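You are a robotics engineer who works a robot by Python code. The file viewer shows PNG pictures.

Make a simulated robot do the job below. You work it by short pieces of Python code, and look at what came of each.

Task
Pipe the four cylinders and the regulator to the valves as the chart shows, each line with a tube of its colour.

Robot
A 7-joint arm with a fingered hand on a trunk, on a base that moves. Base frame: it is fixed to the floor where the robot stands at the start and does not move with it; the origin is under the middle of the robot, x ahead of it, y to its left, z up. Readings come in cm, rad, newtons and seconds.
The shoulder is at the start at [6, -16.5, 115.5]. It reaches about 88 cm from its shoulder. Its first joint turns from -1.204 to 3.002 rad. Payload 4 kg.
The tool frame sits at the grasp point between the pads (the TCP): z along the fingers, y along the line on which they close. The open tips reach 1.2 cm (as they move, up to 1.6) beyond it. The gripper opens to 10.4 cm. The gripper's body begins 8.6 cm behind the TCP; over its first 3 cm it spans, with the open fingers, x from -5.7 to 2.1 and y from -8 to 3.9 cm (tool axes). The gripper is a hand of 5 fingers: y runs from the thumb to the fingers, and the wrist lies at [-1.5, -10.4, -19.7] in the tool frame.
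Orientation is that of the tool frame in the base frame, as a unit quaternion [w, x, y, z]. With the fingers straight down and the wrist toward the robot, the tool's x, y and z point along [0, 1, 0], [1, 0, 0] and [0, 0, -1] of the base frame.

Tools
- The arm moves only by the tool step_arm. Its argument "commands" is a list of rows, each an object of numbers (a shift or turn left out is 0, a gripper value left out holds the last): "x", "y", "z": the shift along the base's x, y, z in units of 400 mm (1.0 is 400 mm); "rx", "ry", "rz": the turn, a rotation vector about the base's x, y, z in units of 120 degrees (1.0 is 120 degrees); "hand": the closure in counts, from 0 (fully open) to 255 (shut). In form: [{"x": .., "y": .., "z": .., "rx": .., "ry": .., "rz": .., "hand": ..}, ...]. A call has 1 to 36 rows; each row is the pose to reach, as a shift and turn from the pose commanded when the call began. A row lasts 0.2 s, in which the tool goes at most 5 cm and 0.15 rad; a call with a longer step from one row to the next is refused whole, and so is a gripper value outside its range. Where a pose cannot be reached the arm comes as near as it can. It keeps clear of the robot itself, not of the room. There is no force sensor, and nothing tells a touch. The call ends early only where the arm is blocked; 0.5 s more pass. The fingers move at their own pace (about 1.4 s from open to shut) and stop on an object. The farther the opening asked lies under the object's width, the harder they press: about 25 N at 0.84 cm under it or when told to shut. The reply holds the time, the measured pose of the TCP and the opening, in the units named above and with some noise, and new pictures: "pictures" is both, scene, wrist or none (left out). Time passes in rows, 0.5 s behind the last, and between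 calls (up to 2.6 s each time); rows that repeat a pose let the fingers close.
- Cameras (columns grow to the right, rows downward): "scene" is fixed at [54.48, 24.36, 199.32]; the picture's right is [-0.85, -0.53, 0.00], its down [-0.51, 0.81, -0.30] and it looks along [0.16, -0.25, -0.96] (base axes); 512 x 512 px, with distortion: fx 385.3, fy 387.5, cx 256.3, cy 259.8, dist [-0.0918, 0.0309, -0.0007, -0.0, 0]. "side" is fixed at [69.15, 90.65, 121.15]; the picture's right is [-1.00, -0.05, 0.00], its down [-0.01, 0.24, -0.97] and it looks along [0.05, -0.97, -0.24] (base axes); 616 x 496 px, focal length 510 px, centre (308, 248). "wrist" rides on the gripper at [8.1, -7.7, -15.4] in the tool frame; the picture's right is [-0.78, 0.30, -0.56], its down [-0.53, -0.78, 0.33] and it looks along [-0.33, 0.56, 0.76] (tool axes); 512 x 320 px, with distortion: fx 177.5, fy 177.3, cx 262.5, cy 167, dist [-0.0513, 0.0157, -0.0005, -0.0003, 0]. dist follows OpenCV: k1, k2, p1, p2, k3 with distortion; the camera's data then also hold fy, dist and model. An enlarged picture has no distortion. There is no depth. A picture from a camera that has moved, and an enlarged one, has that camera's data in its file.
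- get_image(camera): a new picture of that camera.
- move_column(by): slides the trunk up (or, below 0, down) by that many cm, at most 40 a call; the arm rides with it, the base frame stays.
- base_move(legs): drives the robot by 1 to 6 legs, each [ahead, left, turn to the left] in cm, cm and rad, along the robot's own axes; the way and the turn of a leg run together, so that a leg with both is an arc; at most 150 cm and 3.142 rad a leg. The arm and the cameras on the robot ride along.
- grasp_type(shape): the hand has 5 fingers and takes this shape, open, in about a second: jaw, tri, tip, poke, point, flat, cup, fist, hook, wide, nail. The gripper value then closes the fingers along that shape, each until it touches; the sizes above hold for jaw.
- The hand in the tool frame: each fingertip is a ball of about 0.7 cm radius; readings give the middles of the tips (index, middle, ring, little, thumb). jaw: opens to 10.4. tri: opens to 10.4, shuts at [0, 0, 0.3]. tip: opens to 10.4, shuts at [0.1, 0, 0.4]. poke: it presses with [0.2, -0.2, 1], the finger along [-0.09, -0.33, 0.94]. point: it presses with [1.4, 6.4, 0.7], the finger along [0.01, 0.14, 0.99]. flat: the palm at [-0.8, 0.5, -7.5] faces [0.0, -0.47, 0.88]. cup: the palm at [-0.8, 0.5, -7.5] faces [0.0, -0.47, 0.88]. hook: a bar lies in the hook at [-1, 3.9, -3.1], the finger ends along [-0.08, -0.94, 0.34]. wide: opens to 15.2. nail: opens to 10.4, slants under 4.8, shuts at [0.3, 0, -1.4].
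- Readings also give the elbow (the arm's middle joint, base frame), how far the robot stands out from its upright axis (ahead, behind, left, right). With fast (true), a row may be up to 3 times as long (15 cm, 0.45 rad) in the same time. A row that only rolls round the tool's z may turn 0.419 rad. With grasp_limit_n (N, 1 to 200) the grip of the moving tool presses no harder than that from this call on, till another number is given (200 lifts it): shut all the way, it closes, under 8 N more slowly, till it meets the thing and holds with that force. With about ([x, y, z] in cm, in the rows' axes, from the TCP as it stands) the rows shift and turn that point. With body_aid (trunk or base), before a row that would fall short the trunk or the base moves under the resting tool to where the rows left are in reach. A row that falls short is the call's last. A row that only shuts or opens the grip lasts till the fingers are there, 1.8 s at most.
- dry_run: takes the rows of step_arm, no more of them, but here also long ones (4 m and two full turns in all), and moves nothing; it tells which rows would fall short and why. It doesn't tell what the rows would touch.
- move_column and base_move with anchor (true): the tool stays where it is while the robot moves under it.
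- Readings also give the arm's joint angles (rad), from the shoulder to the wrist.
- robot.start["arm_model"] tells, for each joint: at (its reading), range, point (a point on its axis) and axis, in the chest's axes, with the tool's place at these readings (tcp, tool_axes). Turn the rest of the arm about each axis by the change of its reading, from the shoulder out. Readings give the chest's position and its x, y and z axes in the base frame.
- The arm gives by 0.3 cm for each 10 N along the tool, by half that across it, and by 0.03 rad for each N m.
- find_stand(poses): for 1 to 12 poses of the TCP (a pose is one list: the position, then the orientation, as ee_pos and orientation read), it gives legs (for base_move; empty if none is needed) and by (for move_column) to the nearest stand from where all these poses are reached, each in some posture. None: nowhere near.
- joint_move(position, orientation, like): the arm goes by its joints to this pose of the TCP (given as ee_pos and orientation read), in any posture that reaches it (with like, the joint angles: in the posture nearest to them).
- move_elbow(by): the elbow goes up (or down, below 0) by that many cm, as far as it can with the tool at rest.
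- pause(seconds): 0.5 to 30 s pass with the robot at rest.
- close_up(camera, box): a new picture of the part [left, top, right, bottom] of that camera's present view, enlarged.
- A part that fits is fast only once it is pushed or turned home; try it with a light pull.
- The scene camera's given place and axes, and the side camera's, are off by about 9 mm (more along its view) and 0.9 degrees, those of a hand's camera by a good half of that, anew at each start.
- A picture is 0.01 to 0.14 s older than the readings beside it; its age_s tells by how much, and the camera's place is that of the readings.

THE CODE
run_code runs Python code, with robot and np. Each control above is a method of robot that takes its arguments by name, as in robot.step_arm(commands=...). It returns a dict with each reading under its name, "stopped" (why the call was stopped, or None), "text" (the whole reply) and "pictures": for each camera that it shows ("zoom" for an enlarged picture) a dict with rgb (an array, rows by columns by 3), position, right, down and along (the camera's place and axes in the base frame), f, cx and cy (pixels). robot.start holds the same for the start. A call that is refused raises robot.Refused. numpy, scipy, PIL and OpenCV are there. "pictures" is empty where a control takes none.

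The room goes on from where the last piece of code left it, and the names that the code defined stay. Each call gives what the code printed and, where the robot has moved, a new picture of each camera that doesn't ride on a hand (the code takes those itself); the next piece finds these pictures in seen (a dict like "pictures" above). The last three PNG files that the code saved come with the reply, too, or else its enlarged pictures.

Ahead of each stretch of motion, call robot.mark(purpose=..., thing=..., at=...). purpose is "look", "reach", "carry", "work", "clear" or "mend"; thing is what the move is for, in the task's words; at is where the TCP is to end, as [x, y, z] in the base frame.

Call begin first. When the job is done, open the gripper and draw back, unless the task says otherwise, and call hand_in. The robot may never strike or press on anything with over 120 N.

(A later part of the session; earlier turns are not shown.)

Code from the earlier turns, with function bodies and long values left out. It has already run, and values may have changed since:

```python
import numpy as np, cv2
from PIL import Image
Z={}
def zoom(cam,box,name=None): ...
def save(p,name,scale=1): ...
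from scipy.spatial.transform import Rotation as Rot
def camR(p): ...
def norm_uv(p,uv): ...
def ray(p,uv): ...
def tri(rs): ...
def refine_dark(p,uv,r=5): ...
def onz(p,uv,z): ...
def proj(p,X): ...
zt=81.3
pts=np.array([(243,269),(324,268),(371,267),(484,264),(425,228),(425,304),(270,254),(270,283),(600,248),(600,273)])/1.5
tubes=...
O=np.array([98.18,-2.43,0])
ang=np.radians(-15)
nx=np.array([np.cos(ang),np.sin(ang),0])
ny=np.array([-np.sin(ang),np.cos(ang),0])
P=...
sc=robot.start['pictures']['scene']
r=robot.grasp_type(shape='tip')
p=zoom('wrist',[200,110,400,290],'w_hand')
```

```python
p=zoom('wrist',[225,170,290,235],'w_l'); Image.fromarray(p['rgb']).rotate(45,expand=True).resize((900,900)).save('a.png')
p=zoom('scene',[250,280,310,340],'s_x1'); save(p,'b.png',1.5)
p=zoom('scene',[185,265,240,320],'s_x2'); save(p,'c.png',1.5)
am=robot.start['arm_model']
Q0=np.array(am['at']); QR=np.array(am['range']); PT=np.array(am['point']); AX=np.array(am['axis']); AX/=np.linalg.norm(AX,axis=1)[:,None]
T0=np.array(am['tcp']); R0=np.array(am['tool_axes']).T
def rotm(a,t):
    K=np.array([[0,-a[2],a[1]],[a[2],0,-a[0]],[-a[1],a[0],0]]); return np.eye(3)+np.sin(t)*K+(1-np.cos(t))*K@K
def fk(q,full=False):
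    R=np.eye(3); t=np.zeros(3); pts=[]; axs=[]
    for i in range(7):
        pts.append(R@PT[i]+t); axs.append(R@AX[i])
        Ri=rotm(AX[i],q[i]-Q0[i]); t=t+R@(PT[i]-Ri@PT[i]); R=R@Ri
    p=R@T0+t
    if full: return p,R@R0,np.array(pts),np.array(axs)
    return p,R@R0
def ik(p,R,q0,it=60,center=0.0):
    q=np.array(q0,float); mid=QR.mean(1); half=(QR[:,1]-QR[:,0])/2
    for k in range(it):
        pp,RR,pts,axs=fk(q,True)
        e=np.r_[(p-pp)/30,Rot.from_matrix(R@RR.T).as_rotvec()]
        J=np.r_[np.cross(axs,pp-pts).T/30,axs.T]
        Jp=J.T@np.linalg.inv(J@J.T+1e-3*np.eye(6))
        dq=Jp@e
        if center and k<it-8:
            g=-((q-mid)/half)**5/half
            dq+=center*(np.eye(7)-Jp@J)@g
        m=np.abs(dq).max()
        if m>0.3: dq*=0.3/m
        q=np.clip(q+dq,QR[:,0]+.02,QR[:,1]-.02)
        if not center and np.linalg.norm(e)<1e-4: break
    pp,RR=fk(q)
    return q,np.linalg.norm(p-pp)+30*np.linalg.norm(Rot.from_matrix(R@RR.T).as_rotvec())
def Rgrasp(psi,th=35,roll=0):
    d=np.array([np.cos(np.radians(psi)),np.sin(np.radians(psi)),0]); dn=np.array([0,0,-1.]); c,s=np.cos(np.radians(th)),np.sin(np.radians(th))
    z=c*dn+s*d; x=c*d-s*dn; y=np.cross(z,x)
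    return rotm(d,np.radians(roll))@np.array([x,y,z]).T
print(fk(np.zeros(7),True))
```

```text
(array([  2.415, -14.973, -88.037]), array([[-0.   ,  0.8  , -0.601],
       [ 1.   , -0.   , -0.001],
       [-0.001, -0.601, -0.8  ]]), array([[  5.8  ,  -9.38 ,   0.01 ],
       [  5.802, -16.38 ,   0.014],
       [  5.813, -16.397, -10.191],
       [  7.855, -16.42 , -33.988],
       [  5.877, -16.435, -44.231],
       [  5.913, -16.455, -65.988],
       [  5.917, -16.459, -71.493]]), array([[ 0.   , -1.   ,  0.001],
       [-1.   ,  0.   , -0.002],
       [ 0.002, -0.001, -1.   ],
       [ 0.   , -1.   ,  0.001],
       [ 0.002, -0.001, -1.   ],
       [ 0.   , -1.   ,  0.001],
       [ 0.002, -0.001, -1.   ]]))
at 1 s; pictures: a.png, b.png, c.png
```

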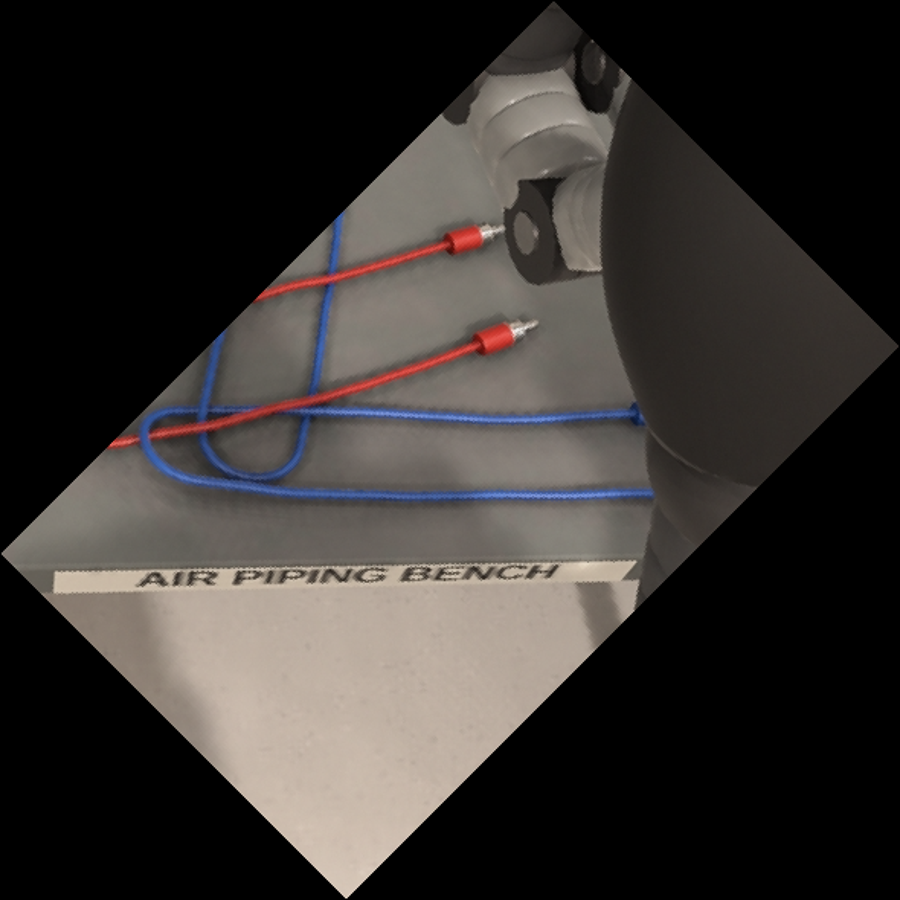

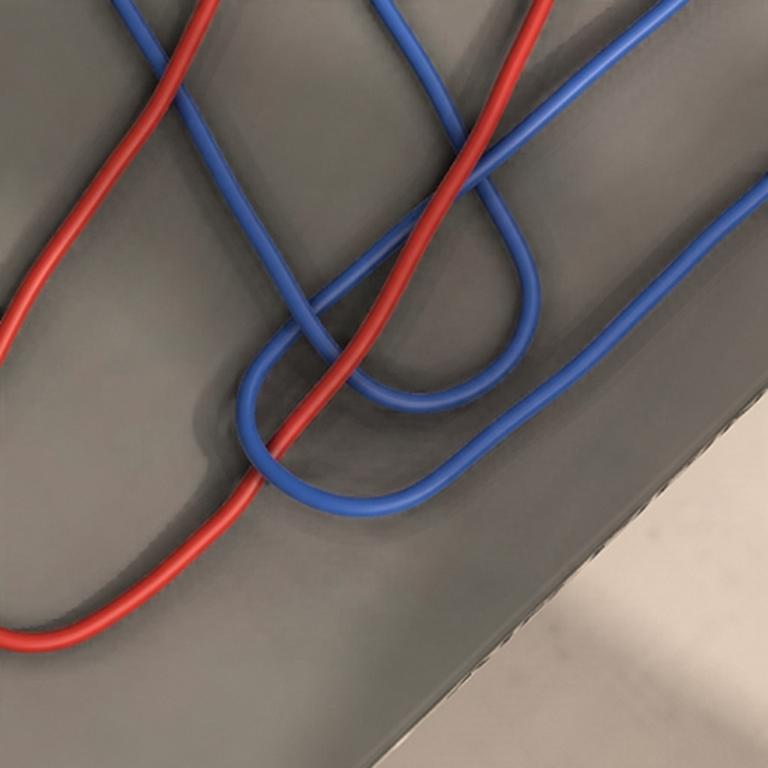

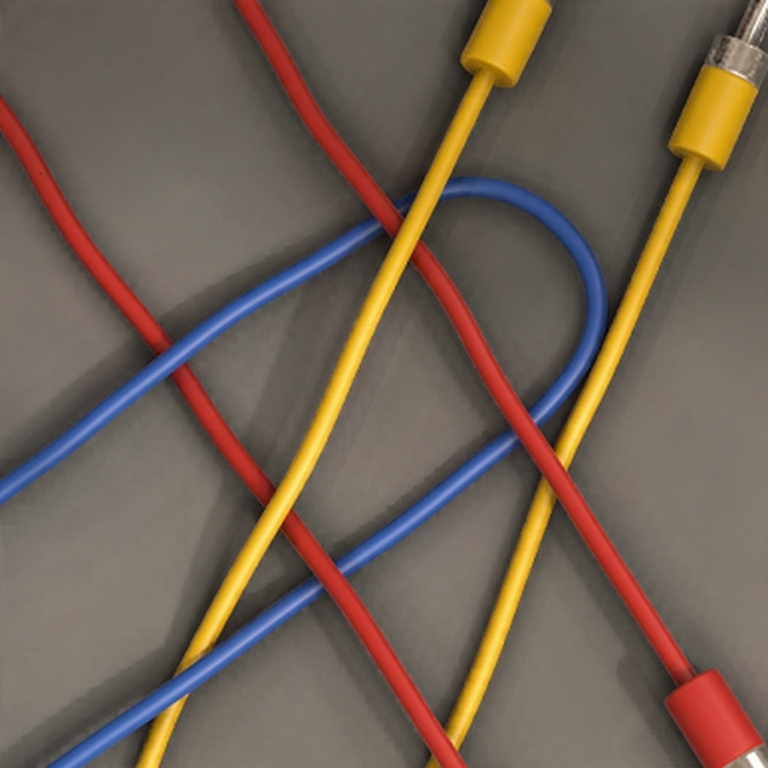

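```python
import time
rng=np.random.default_rng(0)
def margin(q): return np.min(np.minimum(q-QR[:,0],QR[:,1]-q))
# analytic-ish: sample seeds
def best_ik(p,R,n=10,seeds=None):
    out=[]
    S=list(seeds or [])+[rng.uniform(QR[:,0],QR[:,1]) for _ in range(n)]
    for s in S:
        q,e=ik(p,R,s,it=45,center=0.15)
        if e<0.1: out.append(q)
    return out
def chestpose(P,R,stand):
    nb,tb,h,H=stand; Rz=rotm([0,0,1],np.radians(h))
    return Rz.T@(np.array(P)-[nb,tb,H]),Rz.T@R
t0=time.time()
qs=np.array(r['joint angles'])
for stand in [(-70,10,0,115.5),(-70,10,0,130)]:
  print(stand)
  for P in [(-2,0,86.7),(-2,29,86.7),(-2,-43,86.7),(-2,-43,92.7)]:
    p,R=chestpose(P,Rgrasp(0),stand); o=best_ik(p,R,4,[qs])
    o.sort(key=lambda q:-margin(q))
    print(P,[ (q.round(2),round(margin(q),2),fk(q,True)[2][3].round(0)) for q in o[:2]])
print(time.time()-t0)
```

```text
(-70, 10, 0, 115.5)
(-2, 0, 86.7) [(array([ 1.67,  0.22, -2.17,  1.34, -2.1 ,  1.48, -0.08]), np.float64(0.4), array([ 39., -22.,   2.]))]
(-2, 29, 86.7) []
(-2, -43, 86.7) [(array([ 0.84,  0.9 , -0.71,  1.14,  0.33, -1.15,  1.98]), np.float64(0.86), array([ 23., -42., -14.])), (array([ 1.56,  0.99, -2.01,  1.14, -2.35,  0.9 , -0.72]), np.float64(0.51), array([ 26., -44.,  -1.]))]
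(-2, -43, 92.7) [(array([ 1.68,  1.04, -1.99,  1.21, -2.3 ,  1.  , -0.82]), np.float64(0.57), array([ 25., -45.,   1.])), (array([ 1.83,  0.05,  2.26,  1.21,  1.34,  0.21, -2.66]), np.float64(0.3), array([ 39., -19.,   7.]))]
(-70, 10, 0, 130)
(-2, 0, 86.7) [(array([ 1.34,  0.13, -2.16,  1.03, -2.29,  1.34, -0.04]), np.float64(0.4), array([ 39., -19.,  -9.])), (array([ 0.9 ,  0.18, -1.24,  1.03,  0.07, -1.55,  2.68]), np.float64(0.33), array([ 33., -21., -21.]))]
(-2, 29, 86.7) []
(-2, -43, 86.7) [(array([ 0.65,  0.45,  0.05,  0.76, -0.28, -0.81,  1.71]), np.float64(0.73), array([ 26., -31., -23.])), (array([ 1.24,  0.77, -2.04,  0.76, -2.4 ,  0.65, -0.52]), np.float64(0.46), array([ 30., -39.,  -9.]))]
(-2, -43, 92.7) [(array([ 1.13,  0.92, -1.53,  0.97,  0.56, -0.87,  2.38]), np.float64(0.62), array([ 26., -42.,  -9.])), (array([ 1.37,  0.88, -2.03,  0.97, -2.4 ,  0.77, -0.58]), np.float64(0.46), array([ 28., -42.,  -5.]))]
1.7277374267578125
at 1 s; pictures: none, as the robot has not moved
```

```python
S0=np.array([5.8,-16.39,0.0]); Wt=np.array([-1.49,-10.46,-19.71])
Rz0=fk(np.zeros(7))[1]
def Ry_(a): return Rot.from_rotvec(np.outer(a,[0,-1,0])).as_matrix()
def aik(p,R,nphi=72):
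    W=p+R@Wt-S0; D=np.linalg.norm(W)
    u=np.array([2.05,0,-34.0]); f=np.array([-1.95,0,-32.0])
    a,b=np.linalg.norm(u),np.linalg.norm(f)
    c=(D*D-a*a-b*b)/(2*a*b)
    if abs(c)>1: return np.zeros((0,7)),np.zeros((0,3))
    q4=np.arccos(c)+np.arctan2(2.05,34)+np.arctan2(1.95,32)
    R4=rotm([0,-1,0],q4); w0=u+R4@f
    Ra=Rot.align_vectors([W],[w0])[0].as_matrix()
    ph=np.linspace(-np.pi,np.pi,nphi,endpoint=False)
    Rs=Rot.from_rotvec(np.outer(ph,W/D)).as_matrix()@Ra
    e=Rot.from_matrix(Rs).as_euler('YXZ'); s1=-e; s2=np.c_[s1[:,0]+np.pi,np.pi-s1[:,1],s1[:,2]+np.pi]
    Rw=np.transpose(Rs@R4,(0,2,1))@(R@Rz0.T)
    e=Rot.from_matrix(Rw).as_euler('ZYZ'); w1=-e; w2=np.c_[w1[:,0]+np.pi,-w1[:,1],w1[:,2]+np.pi]
    E=Rs@u+S0
    out=[];Es=[]
    for s in (s1,s2):
        for w in (w1,w2):
            q=np.c_[s,np.full(nphi,q4),w]; q=(q+np.pi)%(2*np.pi)-np.pi; out.append(q); Es.append(E)
    return np.vstack(out),np.vstack(Es)
def marg(Q): return np.minimum(Q-QR[:,0],QR[:,1]-Q).min(1)
import warnings; warnings.filterwarnings('ignore')
def bestq(P,R,stand,sign=None):
    p,Rc=chestpose(P,R,stand); Q,E=aik(p,Rc)
    if len(Q)==0: return -9,None,None
    m=marg(Q); m=np.where(E[:,2]+stand[3]>97,m,-5)
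    if sign: m=np.where(Q[:,5]*sign>0,m,-5)
    i=m.argmax(); return m[i],Q[i],E[i]
for stand in [(-70,10,0,115.5),(-70,10,0,130),(-70,25,0,125)]:
  for P in [(-20,0,82.3),(-30,10,82.3)]:
    print(stand,P)
    for psi in range(-180,181,30):
        m,q,E=bestq(P,Rgrasp(psi),stand,1)
        print('  ',psi,round(m,2),None if q is None else q.round(2),None if q is None else E.round(0))
```

```text
(-70, 10, 0, 115.5) (-20, 0, 82.3)
   -180 0.58 [ 1.42  0.54 -1.91  1.02 -0.61  1.43  2.  ] [ 36. -32.  -5.]
   -150 0.29 [ 1.51  0.22 -2.26  0.74 -0.47  1.72  1.55] [ 39. -22.  -3.]
   -120 0.15 [ 1.54  0.04 -2.41  0.71 -0.6   1.85  1.18] [ 40. -16.  -3.]
   -90 0.18 [ 1.59  0.01 -2.34  0.95 -0.95  1.83  0.96] [ 40. -15.  -1.]
   -60 0.25 [ 1.66  0.03 -2.31  1.29 -1.28  1.75  0.81] [ 40. -16.   2.]
   -30 0.28 [ 1.67  0.13 -2.26  1.65 -1.69  1.73  0.67] [ 40. -19.   2.]
   0 0.28 [ 1.68  0.29 -2.28  1.96 -2.15  1.68  0.46] [ 39. -25.   2.]
   30 0.2 [ 1.7   0.52 -2.37  2.16 -2.64  1.48  0.12] [ 36. -32.   2.]
   60 -0.08 [ 0.61  0.96 -1.1   2.18 -2.95  1.12 -1.13] [ 19. -43. -17.]
   90 0.5 [ 0.78  1.1  -1.21  2.01 -2.36  0.58 -1.85] [ 18. -46. -12.]
   120 0.32 [ 1.65  0.94 -2.25  1.72 -0.48  0.33  2.62] [ 27. -43.   0.]
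   150 0.64 [ 1.42  0.81 -1.89  1.37 -0.6   0.96  2.36] [ 30. -40.  -4.]
   180 0.58 [ 1.42  0.54 -1.91  1.02 -0.61  1.43  2.  ] [ 36. -32.  -5.]
(-70, 10, 0, 115.5) (-30, 10, 82.3)
   -180 0.67 [ 1.39  0.6  -1.85  1.53 -0.76  1.08  2.33] [ 34. -34.  -6.]
   -150 0.57 [ 1.45  0.34 -1.94  1.29 -0.73  1.44  1.99] [ 38. -26.  -5.]
   -120 0.38 [ 1.56  0.07 -2.17  1.18 -0.69  1.62  1.6 ] [ 40. -17.  -2.]
   -90 0.28 [ 1.6  -0.09 -2.23  1.24 -0.86  1.72  1.33] [ 40. -12.  -0.]
   -60 0.24 [ 1.65 -0.16 -2.24  1.43 -1.12  1.74  1.12] [39. -9.  1.]
   -30 0.24 [ 1.67 -0.16 -2.23  1.71 -1.45  1.74  0.97] [39. -9.  2.]
   0 0.27 [ 1.7  -0.12 -2.27  2.01 -1.84  1.73  0.81] [ 39. -11.   3.]
   30 0.22 [ 1.66  0.06 -2.34  2.26 -2.37  1.74  0.51] [ 40. -17.   2.]
   60 -0.03 [ 1.79  0.21 -2.58  2.38 -2.9   1.43  0.25] [ 39. -22.   5.]
   90 0.02 [ 0.55  0.93 -1.15  2.32 -2.84  0.94 -1.51] [ 18. -42. -18.]
   120 0.41 [ 1.44  0.95 -2.03  2.11 -2.19  0.29 -1.99] [ 27. -43.  -4.]
   150 0.38 [ 1.6   0.75 -2.18  1.82 -0.59  0.49  2.53] [ 32. -38.  -0.]
   180 0.67 [ 1.39  0.6  -1.85  1.53 -0.76  1.08  2.33] [ 34. -34.  -6.]
(-70, 10, 0, 130) (-20, 0, 82.3)
   -180 0.37 [ 1.16  0.23 -2.14  0.4  -0.38  1.49  1.65] [ 36. -22. -14.]
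   -150 -9 None None
   -120 -9 None None
   -90 -9 None None
   -60 0.29 [ 1.26 -0.05 -2.28  0.89 -1.52  1.7   0.71] [ 38. -13. -12.]
   -30 0.33 [ 1.28  0.08 -2.24  1.31 -1.96  1.67  0.63] [ 38. -18. -11.]
   0 0.33 [ 1.21  0.3  -2.17  1.62 -2.51  1.67  0.37] [ 36. -25. -13.]
   30 0.22 [ 0.01  0.31 -0.59  1.81  2.64  1.22 -1.14] [  8. -26. -33.]
   60 -0.1 [ 1.19  0.76 -2.19  1.83  2.96  0.94 -0.26] [ 29. -39. -11.]
   90 0.55 [ 0.21  0.74 -0.69  1.67 -2.31  0.53 -2.43] [ 13. -38. -25.]
   120 0.65 [ 1.09  0.83 -1.86  1.38 -0.5   0.37  2.36] [ 27. -40. -12.]
   150 0.85 [ 1.02  0.63 -1.62  0.98 -0.74  1.01  2.15] [ 30. -35. -15.]
   180 0.37 [ 1.16  0.23 -2.14  0.4  -0.38  1.49  1.65] [ 36. -22. -14.]
(-70, 10, 0, 130) (-30, 10, 82.3)
   -180 0.85 [ 1.    0.46 -1.64  1.17 -0.99  1.14  2.15] [ 32. -30. -17.]
   -150 0.58 [ 1.15  0.18 -1.94  0.89 -0.85  1.43  1.76] [ 36. -21. -14.]
   -120 0.34 [ 1.18 -0.06 -2.11  0.72 -0.93  1.65  1.43] [ 37. -13. -14.]
   -90 0.24 [ 1.18 -0.16 -2.14  0.8  -1.21  1.75  1.2 ] [ 36.  -9. -14.]
   -60 0.22 [ 1.21 -0.19 -2.2   1.06 -1.48  1.76  1.04] [ 36.  -9. -13.]
   -30 0.23 [ 1.25 -0.17 -2.29  1.37 -1.77  1.74  0.9 ] [ 37.  -9. -12.]
   0 0.21 [ 1.26 -0.09 -2.36  1.67 -2.19  1.75  0.73] [ 37. -12. -12.]
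   30 0.39 [ 0.02  0.3  -1.02  1.9   2.47  1.53 -0.85] [  8. -25. -33.]
   60 0.15 [-0.12  0.45 -0.79  2.    2.71  0.99 -1.35] [  4. -30. -31.]
   90 0.17 [-0.27  0.16 -0.24  1.95 -2.69  0.86 -2.77] [ -1. -21. -33.]
   120 0.65 [ 0.96  0.82 -1.83  1.76 -2.22  0.15 -2.26] [ 26. -40. -14.]
   150 0.63 [ 1.1   0.67 -1.9   1.48 -0.76  0.55  2.37] [ 30. -36. -13.]
   180 0.85 [ 1.    0.46 -1.64  1.17 -0.99  1.14  2.15] [ 32. -30. -17.]
(-70, 25, 0, 125) (-20, 0, 82.3)
   -180 0.28 [ 1.22  0.41 -2.29  0.31 -0.28  1.72  1.47] [ 35. -29. -12.]
   -150 -9 None None
   -120 0.17 [ 1.27 -0.09  2.34  0.37  0.64  1.83  0.56] [ 38. -15. -12.]
   -90 0.27 [ 1.38  0.27 -2.28  0.89 -1.27  1.73  0.78] [ 38. -24.  -8.]
   -60 0.3 [ 1.4   0.39 -2.2   1.3  -1.71  1.71  0.7 ] [ 37. -28.  -7.]
   -30 0.31 [ 1.37  0.54 -2.17  1.65 -2.18  1.7   0.52] [ 35. -33.  -7.]
   0 0.23 [ 1.41  0.71 -2.29  1.89 -2.63  1.53  0.28] [ 32. -37.  -6.]
   30 -0.12 [ 1.6  -0.38  2.64  1.98 -2.98  0.97  1.64] [38. -5. -1.]
   60 0.24 [-0.17  0.6  -0.02  1.88 -2.62  0.78 -2.19] [  3. -36. -28.]
   90 0.52 [ 1.12  1.22 -1.87  1.62 -0.38  0.11  2.48] [ 18. -48.  -6.]
   120 0.76 [ 1.09  1.07 -1.74  1.27 -0.48  0.73  2.24] [ 22. -45.  -9.]
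   150 0.74 [ 1.15  0.81 -1.75  0.86 -0.56  1.27  1.95] [ 28. -40. -11.]
   180 0.28 [ 1.22  0.41 -2.29  0.31 -0.28  1.72  1.47] [ 35. -29. -12.]
(-70, 25, 0, 125) (-30, 10, 82.3)
   -180 0.73 [ 1.14  0.79 -1.74  1.3  -0.85  1.27  1.98] [ 29. -39. -11.]
   -150 0.51 [ 1.29  0.55 -1.99  1.17 -0.86  1.49  1.67] [ 34. -33.  -9.]
   -120 0.38 [ 1.39  0.35 -2.19  1.18 -0.95  1.59  1.39] [ 38. -27.  -7.]
   -90 0.34 [ 1.41  0.26 -2.22  1.34 -1.22  1.66  1.22] [ 38. -24.  -7.]
   -60 0.28 [ 1.44  0.22 -2.29  1.58 -1.52  1.67  1.09] [ 39. -22.  -6.]
   -30 0.24 [ 1.42  0.25 -2.32  1.85 -1.93  1.73  0.95] [ 38. -24.  -6.]
   0 0.19 [ 1.35  0.42 -2.36  2.08 -2.48  1.82  0.65] [ 36. -29.  -8.]
   30 0.17 [-0.17  0.66 -0.68  2.21  2.69  1.38 -0.96] [  3. -36. -27.]
   60 0.08 [ 1.32  1.02 -2.42  2.2   2.78  1.07 -0.22] [ 24. -45.  -6.]
   90 0.47 [-0.16  1.05 -0.49  2.04 -2.39  0.45 -2.24] [  5. -45. -18.]
   120 0.56 [ 1.2   1.18 -2.    1.8  -0.56  0.28  2.35] [ 19. -47.  -6.]
   150 0.78 [ 1.12  1.01 -1.79  1.53 -0.73  0.84  2.21] [ 23. -44.  -9.]
   180 0.73 [ 1.14  0.79 -1.74  1.3  -0.85  1.27  1.98] [ 29. -39. -11.]
at 1 s; pictures: none, as the robot has not moved
```

```python
tasks={'R4a':((-21.7,-43.7,82.2),48),'R4b':((-24.4,-39.9,82.2),46),'CLB':((-2,-33.5,86.7),0),'4B':((-2,-24,86.7),0),'B4a':((-13,-53.6,82.2),-25),'B4b':((-15,-59,82.2),-18),'EJB':((-2,-43,86.7),0),
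'B2a':((-12.5,-11,82.2),-17),'B2b':((-13.7,-16,82.2),-16),'CLA':((-2,-33.5,92.7),0),'4A':((-2,-24,92.7),0),'R3a':((-25,-21,82.2),-67),'2B':((-2,-12,86.7),0),'3B':((-2,-18,86.7),0),'B3':((-40,-29.5,82.2),-90)}
print(' '*26,' '.join(f'{k:>5}' for k in tasks))
for stand in [(-71,tb,0,H) for tb in (-20,-10,0) for H in (115.5,125,133)]:
    for sg in (-1,1):
        print(f'{str(stand):22} {sg:2} ',' '.join(f'{bestq(P,Rgrasp(ps),stand,sg)[0]:5.2f}' for P,ps in tasks.values()))
stand=(-71,-10,0,122)
for k,(P,ps) in tasks.items():
    m,q,E=bestq(P,Rgrasp(ps),stand,-1); print(k,round(m,2),q,E)
```

```text
R4a   R4b   CLB    4B   B4a   B4b   EJB   B2a   B2b   CLA    4A   R3a    2B    3B    B3
(-71, -20, 0, 115.5)   -1   0.33  0.22  0.28  0.23  0.11  0.25  0.39  0.05  0.18  0.24  0.20  0.21  0.18  0.23  0.40
(-71, -20, 0, 115.5)    1   0.00 -0.15  0.49  0.46  0.38  0.44  0.51  0.11  0.22  0.47  0.45  0.21  0.18  0.35  0.40
(-71, -20, 0, 125)     -1   0.55  0.45  0.46  0.37  0.29  0.44  0.57 -0.01  0.14  0.38  0.29  0.20  0.02  0.28  0.38
(-71, -20, 0, 125)      1  -0.09 -0.13  0.50  0.46  0.49  0.38  0.44  0.01  0.22  0.53  0.47  0.20  0.02  0.29  0.38
(-71, -20, 0, 133)     -1   0.78  0.69  0.51  0.33  0.57  0.69  0.65 -9.00  0.04  0.48  0.40  0.12 -9.00  0.06  0.41
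(-71, -20, 0, 133)      1   0.04  0.03  0.46  0.34  0.48  0.47  0.42 -9.00  0.10  0.47  0.43  0.12 -9.00  0.06  0.41
(-71, -10, 0, 115.5)   -1   0.48  0.33  0.39  0.29  0.28  0.46  0.52  0.20  0.25  0.35  0.25  0.24  0.22  0.25  0.32
(-71, -10, 0, 115.5)    1   0.27  0.09  0.50  0.50  0.46  0.39  0.46  0.32  0.33  0.51  0.46  0.24  0.44  0.47  0.32
(-71, -10, 0, 125)     -1   0.68  0.55  0.57  0.46  0.48  0.66  0.70  0.18  0.23  0.49  0.38  0.28  0.36  0.40  0.38
(-71, -10, 0, 125)      1   0.22  0.02  0.44  0.50  0.43  0.34  0.41  0.31  0.36  0.50  0.53  0.28  0.40  0.51  0.38
(-71, -10, 0, 133)     -1   0.92  0.78  0.66  0.52  0.66  0.80  0.77  0.14  0.27  0.60  0.49  0.32  0.27  0.42  0.43
(-71, -10, 0, 133)      1   0.28  0.17  0.42  0.45  0.52  0.49  0.42  0.26  0.41  0.43  0.47  0.32  0.28  0.44  0.43
(-71, 0, 0, 115.5)     -1   0.71  0.53  0.53  0.39  0.48  0.69  0.70  0.21  0.21  0.51  0.36  0.23  0.27  0.31  0.26
(-71, 0, 0, 115.5)      1   0.63  0.44  0.46  0.49  0.44  0.41  0.46  0.34  0.34  0.54  0.52  0.23  0.48  0.52  0.26
(-71, 0, 0, 125)       -1   0.91  0.73  0.71  0.58  0.75  0.90  0.85  0.22  0.24  0.61  0.50  0.31  0.44  0.51  0.36
(-71, 0, 0, 125)        1   0.58  0.40  0.40  0.44  0.46  0.49  0.41  0.38  0.39  0.46  0.50  0.31  0.49  0.49  0.36
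(-71, 0, 0, 133)       -1   1.11  0.94  0.77  0.66  0.76  0.82  0.83  0.34  0.41  0.74  0.61  0.34  0.48  0.58  0.43
(-71, 0, 0, 133)        1   0.62  0.44  0.43  0.42  0.58  0.58  0.47  0.46  0.46  0.41  0.42  0.34  0.47  0.42  0.43
R4a 0.61 [ 0.38   1.382 -1.053  1.902  0.053 -0.56   2.346] [  9.761 -49.45   -7.18 ]
R4b 0.47 [ 0.258  1.36  -0.981  2.043 -0.039 -0.733  2.422] [  9.147 -49.281  -8.196]
CLB 0.46 [ 0.682  0.332 -0.609  1.321 -0.223 -1.551  2.176] [ 27.611 -26.352 -24.192]
4B 0.37 [ 0.713  0.135 -0.651  1.244 -0.347 -1.633  2.229] [ 29.182 -19.739 -24.541]
B4a 0.38 [ 0.461  0.64  -0.473  1.406 -0.111 -1.629  2.441] [ 19.813 -35.948 -24.111]
B4b 0.56 [ 0.3    0.713 -0.274  1.466 -0.093 -1.444  2.27 ] [ 15.403 -38.198 -24.339]
EJB 0.6 [ 0.614  0.412 -0.4    1.308 -0.216 -1.405  2.015] [ 25.476 -29.286 -24.632]
B2a 0.19 [ 1.486 -0.152 -2.331  1.125  1.335 -1.579 -2.808] [38.944 -9.771 -4.229]
B2b 0.24 [ 1.52  -0.002 -2.324  1.328  1.249 -1.571 -2.745] [ 39.682 -14.826  -3.121]
CLA 0.38 [ 1.218  0.618 -1.439  1.42   0.452 -1.603  2.617] [ 32.992 -34.444  -9.739]
4A 0.32 [ 0.697  0.016 -0.425  1.346 -0.536 -1.687  1.997] [ 29.052 -16.087 -24.889]
R3a 0.28 [ 1.495  0.072 -2.283  1.281  1.819 -1.716 -2.183] [ 39.623 -17.305  -3.924]
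2B 0.31 [ 0.833 -0.091 -0.807  0.997 -0.345 -1.687  2.396] [ 31.709 -11.833 -21.637]
3B 0.36 [ 0.713 -0.039 -0.591  1.145 -0.501 -1.634  2.225] [ 29.288 -13.916 -24.544]
B3 0.36 [ 1.417  0.535 -2.161  1.796  1.787 -1.651 -1.68 ] [ 35.39  -32.252  -5.748]
at 1 s; pictures: none, as the robot has not moved
```

```python
tasks.update({'Ya':((-16.8,-0.3,82.2),-66),'P':((-2,0,86.7),0),'OUT':((-2,29,86.7),0),'R2a':((-31,12,82.2),170),'B1a':((-16,30.2,82.2),84),'LIA':((-2,19,92.7),0),'REB':((-2,9.5,86.7),0)})
for stand in [(-71,2,0,118),(-71,22,0,118)]:
  print(stand)
  for k,(P,ps) in tasks.items():
    m,q,E=bestq(P,Rgrasp(ps),stand,1); m2,q2,E2=bestq(P,Rgrasp(ps),stand,-1)
    print(f'{k:5}',round(m,2),None if q is None else q.round(2),None if q is None else E.round(0),'|',round(m2,2),None if q2 is None else q2.round(2))
```

```text
(-71, 2, 0, 118)
R4a   0.69 [-0.38  1.03  0.25  1.7  -2.17  0.62 -2.17] [  1. -46. -17.] | 0.81 [-0.31  0.91  0.32  1.7   0.95 -0.73  0.85]
R4b   0.49 [-0.46  0.89  0.35  1.89 -2.38  0.73 -2.05] [ -2. -43. -19.] | 0.63 [-0.5   0.96  0.32  1.89  0.75 -0.68  1.18]
CLB   0.44 [ 1.6   0.75 -2.12  1.36 -2.38  1.18 -0.35] [ 32. -38.  -0.] | 0.59 [ 1.01  0.78 -1.15  1.36  0.33 -1.41  2.4 ]
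4B    0.47 [ 1.58  0.59 -2.1   1.4  -2.34  1.33 -0.24] [ 35. -34.  -1.] | 0.44 [ 1.12  0.65 -1.35  1.4   0.38 -1.55  2.57]
B4a   0.46 [ 1.48  1.03 -2.11  1.28 -2.37  1.19 -0.23] [ 25. -45.  -3.] | 0.57 [ 0.6   0.92 -0.63  1.28  0.19 -1.44  2.43]
B4b   0.41 [ 1.47  1.16 -2.1   1.26 -2.45  1.   -0.37] [ 21. -47.  -3.] | 0.77 [ 0.4   0.95 -0.34  1.26  0.16 -1.24  2.2 ]
EJB   0.45 [ 1.52  0.89 -2.01  1.23 -2.42  1.03 -0.54] [ 29. -42.  -2.] | 0.77 [ 0.92  0.86 -0.96  1.23  0.32 -1.24  2.21]
B2a   0.34 [ 1.54  0.26 -2.18  1.49 -2.05  1.67  0.31] [ 39. -23.  -2.] | 0.22 [ 1.63  0.18 -2.33  1.49  1.22 -1.56 -2.78]
B2b   0.35 [ 1.54  0.41 -2.18  1.62 -2.15  1.66  0.29] [ 38. -28.  -2.] | 0.22 [ 1.65  0.33 -2.34  1.62  1.11 -1.55 -2.78]
CLA   0.51 [ 1.67  0.81 -2.04  1.43 -2.35  1.27 -0.46] [ 30. -40.   2.] | 0.55 [ 1.26  0.85 -1.4   1.43  0.52 -1.45  2.45]
4A    0.54 [ 1.65  0.65 -2.01  1.47 -2.32  1.43 -0.34] [ 34. -35.   1.] | 0.39 [ 1.3   0.69 -1.45  1.47  0.52 -1.61  2.57]
R3a   0.28 [ 1.61  0.4  -2.29  1.54 -1.47  1.73  0.89] [ 38. -28.  -0.] | 0.28 [ 1.61  0.4  -2.29  1.54  1.68 -1.73 -2.25]
2B    0.52 [ 1.54  0.34 -2.03  1.32 -2.28  1.48 -0.17] [ 38. -26.  -2.] | 0.3 [ 1.16  0.39 -1.4   1.32  0.37 -1.7   2.67]
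3B    0.52 [ 1.54  0.48 -2.02  1.37 -2.34  1.43 -0.21] [ 37. -31.  -2.] | 0.36 [ 1.11  0.52 -1.33  1.37  0.34 -1.65  2.59]
B3    0.29 [ 1.59  0.86 -2.28  1.92 -1.46  1.71  1.25] [ 29. -41.  -1.] | 0.29 [ 1.59  0.86 -2.28  1.92  1.68 -1.71 -1.89]
Ya    0.12 [ 1.45 -0.28 -2.38  0.62 -1.19  1.88  0.61] [38. -6. -5.] | 0.12 [ 1.45 -0.28 -2.38  0.62  1.95 -1.88 -2.53]
P     0.43 [ 1.48  0.04 -1.97  1.08 -2.24  1.58 -0.17] [ 40. -16.  -4.] | 0.24 [ 1.22  0.09 -1.49  1.08  0.44 -1.75  2.76]
OUT   -9 None None | -9 None
R2a   0.53 [ 1.41  0.4  -1.97  1.5  -0.69  0.77  2.48] [ 37. -28.  -6.] | 0.85 [ 1.1   0.45 -1.51  1.5   1.98 -1.01 -0.43]
B1a   0.25 [ 1.49 -0.13 -2.13  1.35 -2.61  0.76 -0.61] [ 39. -10.  -4.] | 0.39 [ 1.09 -0.01 -1.59  1.35  0.34 -0.95  2.  ]
LIA   -9 None None | -9 None
REB   0.17 [ 1.25 -0.23 -1.55  0.71 -2.66  1.68 -0.38] [ 37.  -7. -10.] | 0.17 [ 1.25 -0.23 -1.55  0.71  0.48 -1.68  2.76]
(-71, 22, 0, 118)
R4a   0.48 [ 1.17  1.39 -1.9   0.84  0.03  0.5   2.52] [ 13. -49.  -4.] | 0.8 [ 0.14  1.21 -0.18  0.84  2.03 -0.67 -0.12]
R4b   0.42 [1.43 0.55 2.15 1.18 2.39 1.29 2.  ] [ 33. -36.  -5.] | 1.06 [-0.09  0.88  0.55  1.18  1.29 -0.91  0.17]
CLB   0.55 [ 1.49  0.93 -2.02  0.96 -2.29  0.78 -0.77] [ 27. -43.  -3.] | 0.93 [ 0.98  0.91 -0.98  0.96  0.45 -0.98  2.04]
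4B    0.46 [ 1.53  0.9  -2.03  1.21 -2.41  1.   -0.55] [ 28. -42.  -2.] | 0.79 [ 0.92  0.87 -0.97  1.21  0.34 -1.21  2.2 ]
B4a   -9 None None | -9 None
B4b   -9 None None | -9 None
EJB   0.38 [ 1.39  0.8  -2.12  0.41 -1.72  0.52 -1.3 ] [ 30. -40.  -5.] | 0.38 [ 1.39  0.8  -2.12  0.41  1.42 -0.52  1.84]
B2a   0.47 [ 1.49  0.78 -2.09  1.62 -2.38  1.54  0.05] [ 31. -39.  -3.] | 0.22 [ 0.8   0.78 -1.08  1.62  0.24 -1.79  2.74]
B2b   0.39 [ 1.46  0.92 -2.05  1.65 -2.47  1.48 -0.03] [ 28. -42.  -3.] | 0.3 [ 0.66  0.87 -0.92  1.65  0.19 -1.71  2.64]
CLA   0.59 [ 1.59  1.   -1.96  1.05 -2.27  0.89 -0.88] [ 26. -44.  -0.] | 0.94 [ 1.12  0.99 -1.11  1.05  0.55 -1.07  2.02]
4A    0.49 [ 1.61  0.96 -1.95  1.29 -2.37  1.11 -0.67] [ 27. -43.   0.] | 0.74 [ 1.16  0.96 -1.23  1.29  0.51 -1.27  2.24]
R3a   0.26 [ 1.55  0.87 -2.19  1.52 -1.86  1.74  0.53] [ 29. -41.  -2.] | 0.26 [ 1.55  0.87 -2.19  1.52  1.28 -1.74 -2.61]
2B    0.46 [ 1.59  0.73 -2.1   1.37 -2.38  1.21 -0.34] [ 32. -38.  -1.] | 0.56 [ 1.01  0.76 -1.15  1.37  0.32 -1.44  2.41]
3B    0.46 [ 1.56  0.83 -2.07  1.31 -2.41  1.11 -0.44] [ 30. -40.  -1.] | 0.67 [ 0.95  0.82 -1.05  1.31  0.32 -1.33  2.31]
B3    0.29 [ 1.61 -0.11  2.26  1.69  0.38  0.68 -0.44] [ 40. -14.  -0.] | 0.25 [ 1.62  1.25 -2.28  1.69  1.35 -1.75 -2.44]
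Ya    0.25 [ 1.57  0.25 -2.31  1.15 -1.44  1.74  0.63] [ 39. -23.  -1.] | 0.25 [ 1.57  0.25 -2.31  1.15  1.71 -1.74 -2.51]
P     0.52 [ 1.55  0.52 -2.04  1.39 -2.34  1.4  -0.22] [ 36. -32.  -1.] | 0.39 [ 1.12  0.56 -1.33  1.39  0.35 -1.62  2.59]
OUT   0.19 [ 1.26 -0.21 -1.55  0.74 -2.65  1.69 -0.37] [ 37.  -7. -10.] | 0.19 [ 1.26 -0.21 -1.55  0.74  0.49 -1.69  2.77]
R2a   0.72 [ 1.26  0.87 -1.74  1.57 -0.83  1.11  2.28] [ 28. -41.  -7.] | 0.75 [ 0.98  0.87 -1.34  1.57  2.08 -1.26 -0.74]
B1a   0.09 [ 0.89  0.54 -1.34  1.78 -2.77  0.89 -1.42] [ 30. -32. -19.] | 0.74 [ 1.27  0.53 -1.83  1.78  0.34 -0.77  2.16]
LIA   0.46 [ 1.69  0.06 -2.11  1.19 -2.02  1.54 -0.14] [ 40. -17.   3.] | 0.2 [ 1.37  0.14 -1.56  1.19  0.59 -1.81  2.77]
REB   0.5 [ 1.53  0.31 -2.01  1.3  -2.28  1.5  -0.16] [ 39. -25.  -2.] | 0.29 [ 1.16  0.35 -1.39  1.3   0.36 -1.72  2.67]
at 1 s; pictures: none, as the robot has not moved
```

```python
def pathmargin(poses,stand,qstart=None,verbose=False,nphi=90,maxstep=0.35):
    prevQ=None;hist=[]
    for P,R in poses:
        p,Rc=chestpose(P,R,stand); Q,E=aik(p,Rc,nphi)
        if len(Q)==0: return None
        m=np.where(E[:,2]+stand[3]>97,marg(Q),-5)
        if prevQ is None:
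            val=m.copy()
            if qstart is not None: val=np.where(np.abs(Q-qstart).max(1)<0.4,val,-9)
            arg=None
        else:
            D=np.abs(Q[:,None,:]-prevQ[None]).max(2)
            V=np.where(D<maxstep,val[None]-1e-3*D,-9); arg=V.argmax(1); val=np.minimum(m,V.max(1))
        hist.append((Q,arg,val)); prevQ=Q
    res=[]
    for sg in (1,-1):
        v=np.where((Q[:,5]*sg>0)&(Q[:,2]<0.5),val,-9); i=v.argmax(); path=[]
        for Qk,a,_ in hist[::-1]:
            path.append(Qk[i]); 
            if a is not None: i=a[i]
        res.append((round(v.max(),2),np.array(path[::-1])))
    return res
def lin(P0,ps0,P1,ps1,n=25,th0=35,th1=35):
    return [(np.array(P0)+(np.array(P1)-np.array(P0))*s,Rgrasp(ps0+(ps1-ps0)*s,th0+(th1-th0)*s)) for s in np.linspace(0,1,n)]
for stand in [(-71,2,0,118),(-71,8,0,118),(-71,8,0,112),(-71,2,0,125)]:
    for a,b in [('R4a','CLB'),('R4b','4B'),('B2a','4A')]:
        res=pathmargin(lin(*tasks[a],*tasks[b]),stand)
        print(stand,a,[(m,p[0].round(2),p[-1].round(2)) for m,p in res])
```

```text
(-71, 2, 0, 118) R4a [(np.float64(0.11), array([-0.39,  1.07,  0.23,  1.7 , -2.17,  0.59, -2.13]), array([ 1.15,  0.81, -1.39,  1.36, -2.7 ,  1.37, -0.64])), (np.float64(0.59), array([-0.32,  0.92,  0.31,  1.7 ,  0.96, -0.72,  0.86]), array([ 0.98,  0.77, -1.1 ,  1.36,  0.31, -1.42,  2.38]))]
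(-71, 2, 0, 118) R4b [(np.float64(0.01), array([-0.43,  0.84,  0.37,  1.89, -2.37,  0.77, -2.11]), array([ 1.12,  0.65, -1.35,  1.4 , -2.76,  1.55, -0.58])), (np.float64(0.44), array([-0.52,  1.  ,  0.31,  1.89,  0.74, -0.65,  1.23]), array([ 1.07,  0.64, -1.26,  1.4 ,  0.33, -1.57,  2.52]))]
(-71, 2, 0, 118) B2a [(np.float64(0.34), array([ 1.56,  0.24, -2.21,  1.49, -2.03,  1.65,  0.32]), array([ 1.77,  0.59, -2.21,  1.47, -2.21,  1.33, -0.26])), (np.float64(-0.04), array([ 1.01,  0.37, -1.39,  1.49,  0.37, -2.04,  3.03]), array([ 1.28,  0.69, -1.43,  1.47,  0.5 , -1.62,  2.56]))]
(-71, 8, 0, 118) R4a [(np.float64(0.19), array([-0.01,  1.56, -0.62,  1.51, -1.68,  0.08, -2.14]), array([ 1.25,  0.89, -1.55,  1.29, -2.6 ,  1.21, -0.65])), (np.float64(0.7), array([-0.25,  0.92,  0.37,  1.51,  1.15, -0.75,  0.58]), array([ 0.95,  0.84, -1.03,  1.29,  0.32, -1.3 ,  2.29]))]
(-71, 8, 0, 118) R4b [(np.float64(0.08), array([-0.45,  0.92,  0.42,  1.72, -2.14,  0.69, -2.3 ]), array([ 1.14,  0.76, -1.37,  1.38, -2.72,  1.44, -0.61])), (np.float64(0.53), array([-0.41,  0.87,  0.44,  1.72,  0.99, -0.74,  0.8 ]), array([ 1.03,  0.73, -1.19,  1.38,  0.32, -1.48,  2.44]))]
(-71, 8, 0, 118) B2a [(np.float64(0.36), array([ 1.54,  0.42, -2.16,  1.57, -2.16,  1.65,  0.26]), array([ 1.74,  0.73, -2.14,  1.46, -2.29,  1.29, -0.37])), (np.float64(0.02), array([ 0.96,  0.51, -1.33,  1.57,  0.33, -1.99,  2.95]), array([ 1.25,  0.8 , -1.37,  1.46,  0.49, -1.53,  2.47]))]
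(-71, 8, 0, 112) R4a [(np.float64(0.33), array([-0.48,  1.17,  0.43,  1.61, -1.86,  0.65, -2.36]), array([ 1.45,  0.94, -1.68,  1.37, -2.49,  1.27, -0.68])), (np.float64(0.65), array([-0.38,  1.08,  0.44,  1.61,  1.22, -0.75,  0.73]), array([ 1.23,  0.93, -1.34,  1.37,  0.53, -1.34,  2.35]))]
(-71, 8, 0, 112) R4b [(np.float64(0.22), array([-0.56,  1.04,  0.56,  1.81, -2.09,  0.75, -2.19]), array([ 1.31,  0.8 , -1.47,  1.46, -2.6 ,  1.5 , -0.63])), (np.float64(0.49), array([ 0.31,  1.78, -0.97,  1.81,  0.35, -0.16,  2.28]), array([ 1.31,  0.8 , -1.47,  1.46,  0.54, -1.5 ,  2.52]))]
(-71, 8, 0, 112) B2a [(np.float64(0.33), array([ 1.72,  0.42, -2.23,  1.66, -2.02,  1.65,  0.25]), array([ 1.87,  0.74, -2.16,  1.5 , -2.2 ,  1.33, -0.44])), (np.float64(-0.04), array([ 1.18,  0.56, -1.47,  1.66,  0.55, -2.04,  3.03]), array([ 1.5 ,  0.82, -1.58,  1.5 ,  0.67, -1.54,  2.5 ]))]
(-71, 2, 0, 125) R4a [(np.float64(-0.04), array([-0.28,  0.94,  0.1 ,  1.55, -2.19,  0.5 , -2.28]), array([ 0.99,  0.73, -1.3 ,  1.22, -2.82,  1.27, -0.62])), (np.float64(0.73), array([-0.12,  1.31, -0.46,  1.55,  0.52, -0.21,  1.73]), array([ 0.56,  0.35, -0.24,  1.22, -0.31, -1.27,  1.94]))]
(-71, 2, 0, 125) R4b [(np.float64(-0.14), array([-0.32,  0.62,  0.34,  1.73, -2.39,  0.73, -2.37]), array([ 0.93,  0.56, -1.19,  1.26, -2.94,  1.46, -0.6 ])), (np.float64(0.6), array([-0.38,  0.77,  0.24,  1.73,  0.73, -0.62,  0.96]), array([ 0.58,  0.22, -0.35,  1.26, -0.41, -1.4 ,  2.04]))]
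(-71, 2, 0, 125) B2a [(np.float64(0.39), array([ 1.37,  0.22, -2.16,  1.33, -2.17,  1.62,  0.3 ]), array([ 1.57,  0.58, -2.12,  1.38, -2.34,  1.31, -0.22])), (np.float64(0.11), array([ 0.56,  0.15, -0.82,  1.33, -0.34, -1.89,  2.63]), array([ 0.76,  0.46, -0.72,  1.38, -0.06, -1.59,  2.22]))]
at 1 s; pictures: none, as the robot has not moved
```

```python
def W(n,t,z): return O+nx*n+ny*t+np.array([0,0,z])
def Pn(X): X=np.array(X,float); return np.array([(X-O)@nx,(X-O)@ny,X[2]])
def leg_to(r,n,t,h):
    x,y,h0=r['robot x, y, heading']; G=W(n,t,0); dh=ang+np.radians(h)-h0
    d=rotm([0,0,1],-h0)@np.array([G[0]-x,G[1]-y,0])
    if abs(dh)>1e-3:
        A=np.array([[np.sin(dh),-(1-np.cos(dh))],[1-np.cos(dh),np.sin(dh)]])/dh; v=np.linalg.solve(A,d[:2])
    else: v=d[:2]
    return [float(v[0]),float(v[1]),float(dh)]
L=leg_to(r,-72,4,0); print(L)
robot.mark(purpose='reach',thing='red tube at the right',at=W(-22,-44,82.3).round(1).tolist())
r=robot.base_move(legs=[L]); print(r['text']); print(Pn(list(r['robot x, y, heading'][:2])+[0]))
p=robot.get_image(camera='wrist')['pictures']['wrist']; Z['w1']=p; save(p,'a.png',2)
```

```text
[27.2071720317234, 23.750163729018198, -0.2617993877991494]
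t: 3.6
ee_pos: [67.59, 21.8, 126.03]
orientation: [-0.002, 0.791, 0.612, 0.0]
finger_gap: 10.38
shape: tip
fingertips: [[0.08, 5.83, 0.23], [-0.85, -0.26, -4.76], [-2.49, -0.8, -5.5], [-3.75, -0.78, -6.17], [0.02, -5.95, 0.2]]
joint angles: [2.594, 0.218, -1.604, 1.766, -1.199, 1.548, -1.602]
elbow: [46.81, -7.31, 144.01]
trunk travel left (down, up): [-65.0, 26.0]
robot x, y, heading: [29.53, 19.67, -0.25]
stands out: [43.3, 24.0, 24.0, 27.2]
chest position: [29.52, 19.57, 115.4]
chest axes: [[0.9682, -0.2502, -0.0019], [0.2502, 0.9682, 0.0009], [0.0017, -0.0013, 1.0]]
[-72.031   3.579   0.   ]
at 4 s; pictures: scene, side, a.png
```

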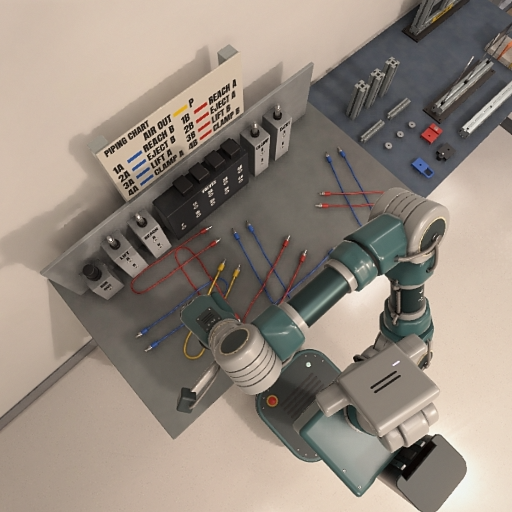

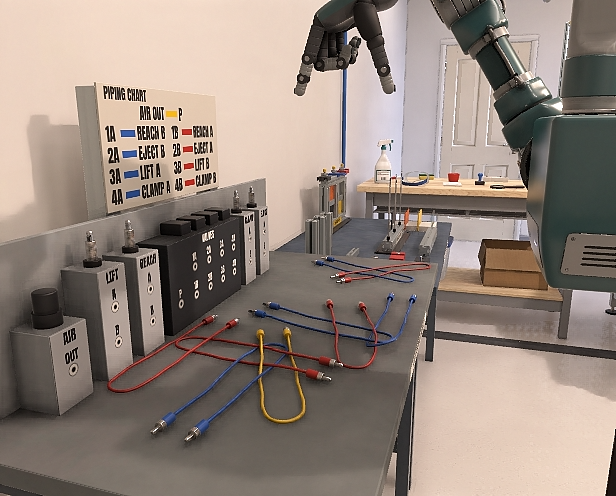

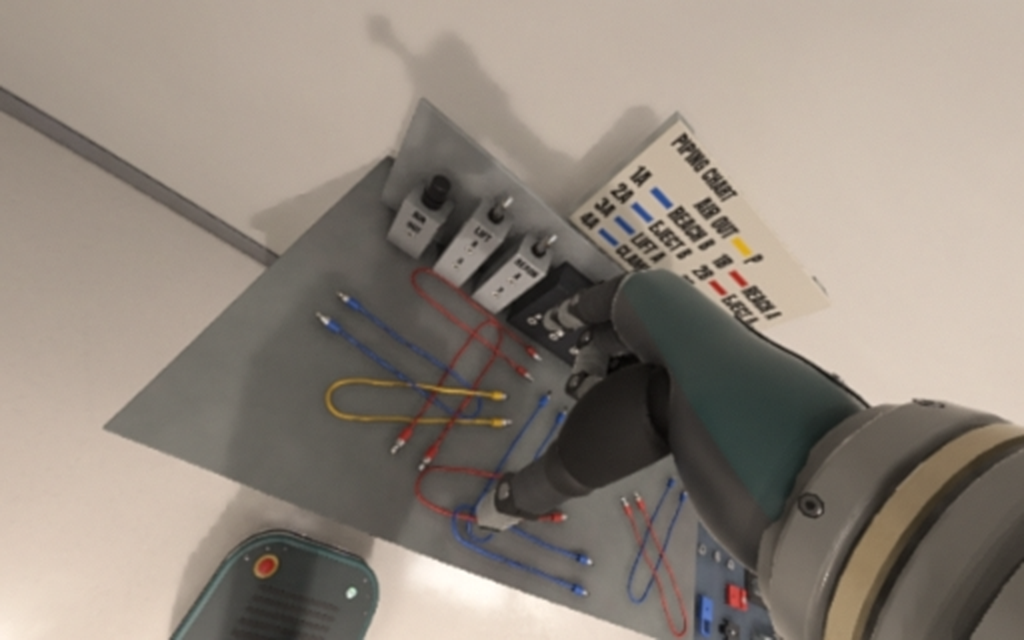

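```python
from scipy.ndimage import map_coordinates, gaussian_filter
from scipy.optimize import minimize
def projN(p,X,R=None,o=None):
    R=camR(p) if R is None else R; o=p['position'] if o is None else o
    c=(np.atleast_2d(X)-o)@R
    return np.c_[p['cx']+p['f']*c[:,0]/c[:,2],p['cy']+p['f']*c[:,1]/c[:,2]]
RS,RC,RP=0.75,0.735,0.29
def plug_edges(F,d,o):
    # F: centre of collar face, d: pin direction. returns points, tangents, group (0 colour edge,1 metal edge)
    v=o-F; v/=np.linalg.norm(v); m=np.cross(d,v); m/=np.linalg.norm(m); u=np.cross(m,d)
    X=[];T=[];G=[]
    for s0,s1,rr,n,g in((-2.7,-0.9,RS,10,0),(-0.72,-0.08,RC,5,1),(0.15,1.35,RP,9,2)):
        s=np.linspace(s0,s1,n)[:,None]
        for sg in(1,-1): X.append(F+s*d+sg*rr*m);T.append(np.tile(d,(n,1)));G+= [g]*n
    front=d@v>0
    for s,rr,n,g,half in((-0.8,RS,14,0,1),(-2.8,RS-.03,10,0,1 if front else -1),(0,RC-.02,10,1,-1 if front else 1),(1.5,RP-.07,4,2,-1 if front else 1)):
        a=np.linspace(-1.25,1.25,n)[:,None]
        if s==-2.8 or (s==0 and front): a=np.r_[np.linspace(-1.35,-.55,n//2),np.linspace(.55,1.35,n//2)][:,None]
        X.append(F+s*d+rr*(np.sin(a)*m+half*np.cos(a)*u));T.append(np.cos(a)*m-half*np.sin(a)*u);G+=[g]*n
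    return np.vstack(X),np.vstack(T),np.array(G)
class View:
    def __init__(s,p,col,R=None,o=None,occ=None):
        s.p=p; s.R=camR(p) if R is None else R; s.o=np.array(p['position'] if o is None else o,float); s.occ=occ or []
        im=p['rgb'].astype(float)+8; sm=im.sum(2); r_,g_,b_=[im[...,i]/sm for i in range(3)]
        ch={'r':r_-g_,'b':b_-r_,'y':(r_+g_)/2-b_}[col]
        s.ch=np.clip((ch-{'r':.08,'b':.03,'y':.09}[col])/.2,0,1); s.li=np.log(sm); s.cache={}
    def grads(s,sig):
        if sig not in s.cache:
            s.cache[sig]=[[gaussian_filter(im,sig,order=o)*sig*2.5 for o in((0,1),(1,0))] for im in(s.ch,s.li)]
        return s.cache[sig]
    def pts(s,F,d):
        X,T,G=plug_edges(F,d,s.o); vis=np.ones(len(X),bool)
        for c,rr in s.occ:
            v=s.o-X; v/=np.linalg.norm(v,axis=1)[:,None]; w=c-X; t=(w*v).sum(1)
            vis&=~((np.linalg.norm(w-t[:,None]*v,axis=1)<rr)&(t>0))
        a=projN(s.p,X,s.R,s.o); b=projN(s.p,X+.01*T,s.R,s.o); t=b-a; t/=np.linalg.norm(t,axis=1)[:,None]+1e-9
        return a,np.c_[-t[:,1],t[:,0]],G,vis
    def score(s,F,d,sigcm,vis0=None):
        a,n,G,vis=s.pts(F,d)
        if vis0 is not None: vis=vis0
        if not hasattr(s,'pxcm'): s.pxcm=s.p['f']/((F-s.o)@s.R[:,2])
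        g=s.grads(round(max(0.8,sigcm*s.pxcm),1)); c=[a[:,1],a[:,0]]
        v=[np.abs(map_coordinates(g[k][0],c,order=1)*n[:,0]+map_coordinates(g[k][1],c,order=1)*n[:,1]) for k in(0,1)]
        return (np.where(G==0,np.minimum(v[0],1.2),np.tanh(v[1]/.45)*.8)*vis).sum()/len(G)
    def draw(s,F,d,scale=2,crop=None,extra=None):
        im=cv2.resize(s.p['rgb'],None,fx=scale,fy=scale,interpolation=cv2.INTER_CUBIC).copy(); a,n,G,vis=s.pts(F,d)
        for q,v in zip(a,vis):
            if v: cv2.circle(im,tuple(np.round((q+.5)*scale-.5).astype(int)),1,(0,255,0),-1)
        for X in (extra or []):
            q=projN(s.p,X,s.R,s.o)[0]; cv2.drawMarker(im,tuple(np.round((q+.5)*scale-.5).astype(int)),(255,0,255),cv2.MARKER_CROSS,9,1)
        if crop:
            c=(projN(s.p,F-.6*d,s.R,s.o)[0]*scale).astype(int); h=int(crop*s.pxcm*scale)
            im=np.array(Image.fromarray(im).crop((c[0]-h,c[1]-h,c[0]+h,c[1]+h)))
        return im
def dirv(psi,pit=0): a,b=np.radians(psi),np.radians(pit); return np.array([np.cos(a)*np.cos(b),np.sin(a)*np.cos(b),np.sin(b)])
def fit_table(views,F0,psi0,span=0.8,aspan=10):
    # plug lying at the height of F0
    def un(x): d=dirv(psi0+x[2]*20); return F0-1.4*dirv(psi0)+np.array([x[0],x[1],0])+1.4*d,d
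    f=lambda x,sg:-sum(v.score(*un(x),sg) for v in views)
    C=[np.zeros(3)]+[rng.uniform(-1,1,3)*[span,span,aspan/20] for _ in range(150)]
    C.sort(key=lambda x:f(x,.15)); best=[]
    for x in C[:3]:
        for sg in(.15,.07,.035):
            o=minimize(f,x,args=(sg,),method='Nelder-Mead',options=dict(xatol=.004,fatol=1e-3,initial_simplex=np.vstack([x,x+np.eye(3)*sg]))); x=o.x
        best.append((o.fun,x))
    fx,x=min(best,key=lambda a:a[0]); F,d=un(x); return F,psi0+x[2]*20,-fx/len(views)
def tile(ims,name,size=220,cols=6):
    ims=[cv2.resize(i,(size,size),interpolation=cv2.INTER_AREA) for i in ims]
    while len(ims)%cols: ims.append(np.zeros_like(ims[0]))
    Image.fromarray(np.vstack([np.hstack(ims[i:i+cols]) for i in range(0,len(ims),cols)])).save(name)
PL={}; ims=[]; FO=[]
for n,(k,l) in tubes.items():
    for e,(t,b) in zip('ab',((l[0],l[1]),(l[-1],l[-2]))):
        t=onz(Z[k],t,82.05); b=onz(Z[k],b,82.05); d=(t-b)/np.linalg.norm(t-b)
        v=View(Z[k],n[0].lower()); F,ps,sc_=fit_table([v],(t+b)/2+.65*d,np.degrees(np.arctan2(d[1],d[0])),.4)
        PL[n+e]=(F,ps); ims.append(v.draw(F,dirv(ps),4,2.8)); FO.append((n+e,k,projN(Z[k],F-.8*dirv(ps))[0])); print(n+e,Pn(F),round(ps+15,1),round(sc_,2))
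tile(ims,'a.png')
```

```text
R1a [-3.741 -5.924 82.05 ] -97.8 0.53
R1b [-9.164 -5.367 82.05 ] -94.4 0.51
R2a [-32.766  12.304  82.05 ] 170.4 0.47
R2b [-33.417   7.092  82.05 ] 169.2 0.49
B1a [-15.649  32.038  82.05 ] 83.7 0.54
B1b [-20.824  32.256  82.05 ] 82.2 0.54
Ya [-15.775  -1.81   82.05 ] -59.9 0.46
Yb [-20.594  -4.004  82.05 ] -62.8 0.51
B2a [-10.661 -11.341  82.05 ] -15.9 0.47
B2b [-11.8   -16.299  82.05 ] -9.5 0.49
R3a [-24.229 -22.435  82.05 ] -68.0 0.52
R3b [-31.502 -22.882  82.05 ] -66.1 0.55
B3a [-37.114 -31.354  82.05 ] -88.9 0.49
B3b [-42.214 -31.589  82.05 ] -90.9 0.47
B4a [-11.456 -54.375  82.05 ] -23.8 0.46
B4b [-13.18  -59.394  82.05 ] -19.4 0.46
R4a [-20.55  -42.219  82.05 ] 47.2 0.51
R4b [-23.106 -38.538  82.05 ] 46.3 0.49
at 4 s; pictures: a.png
```

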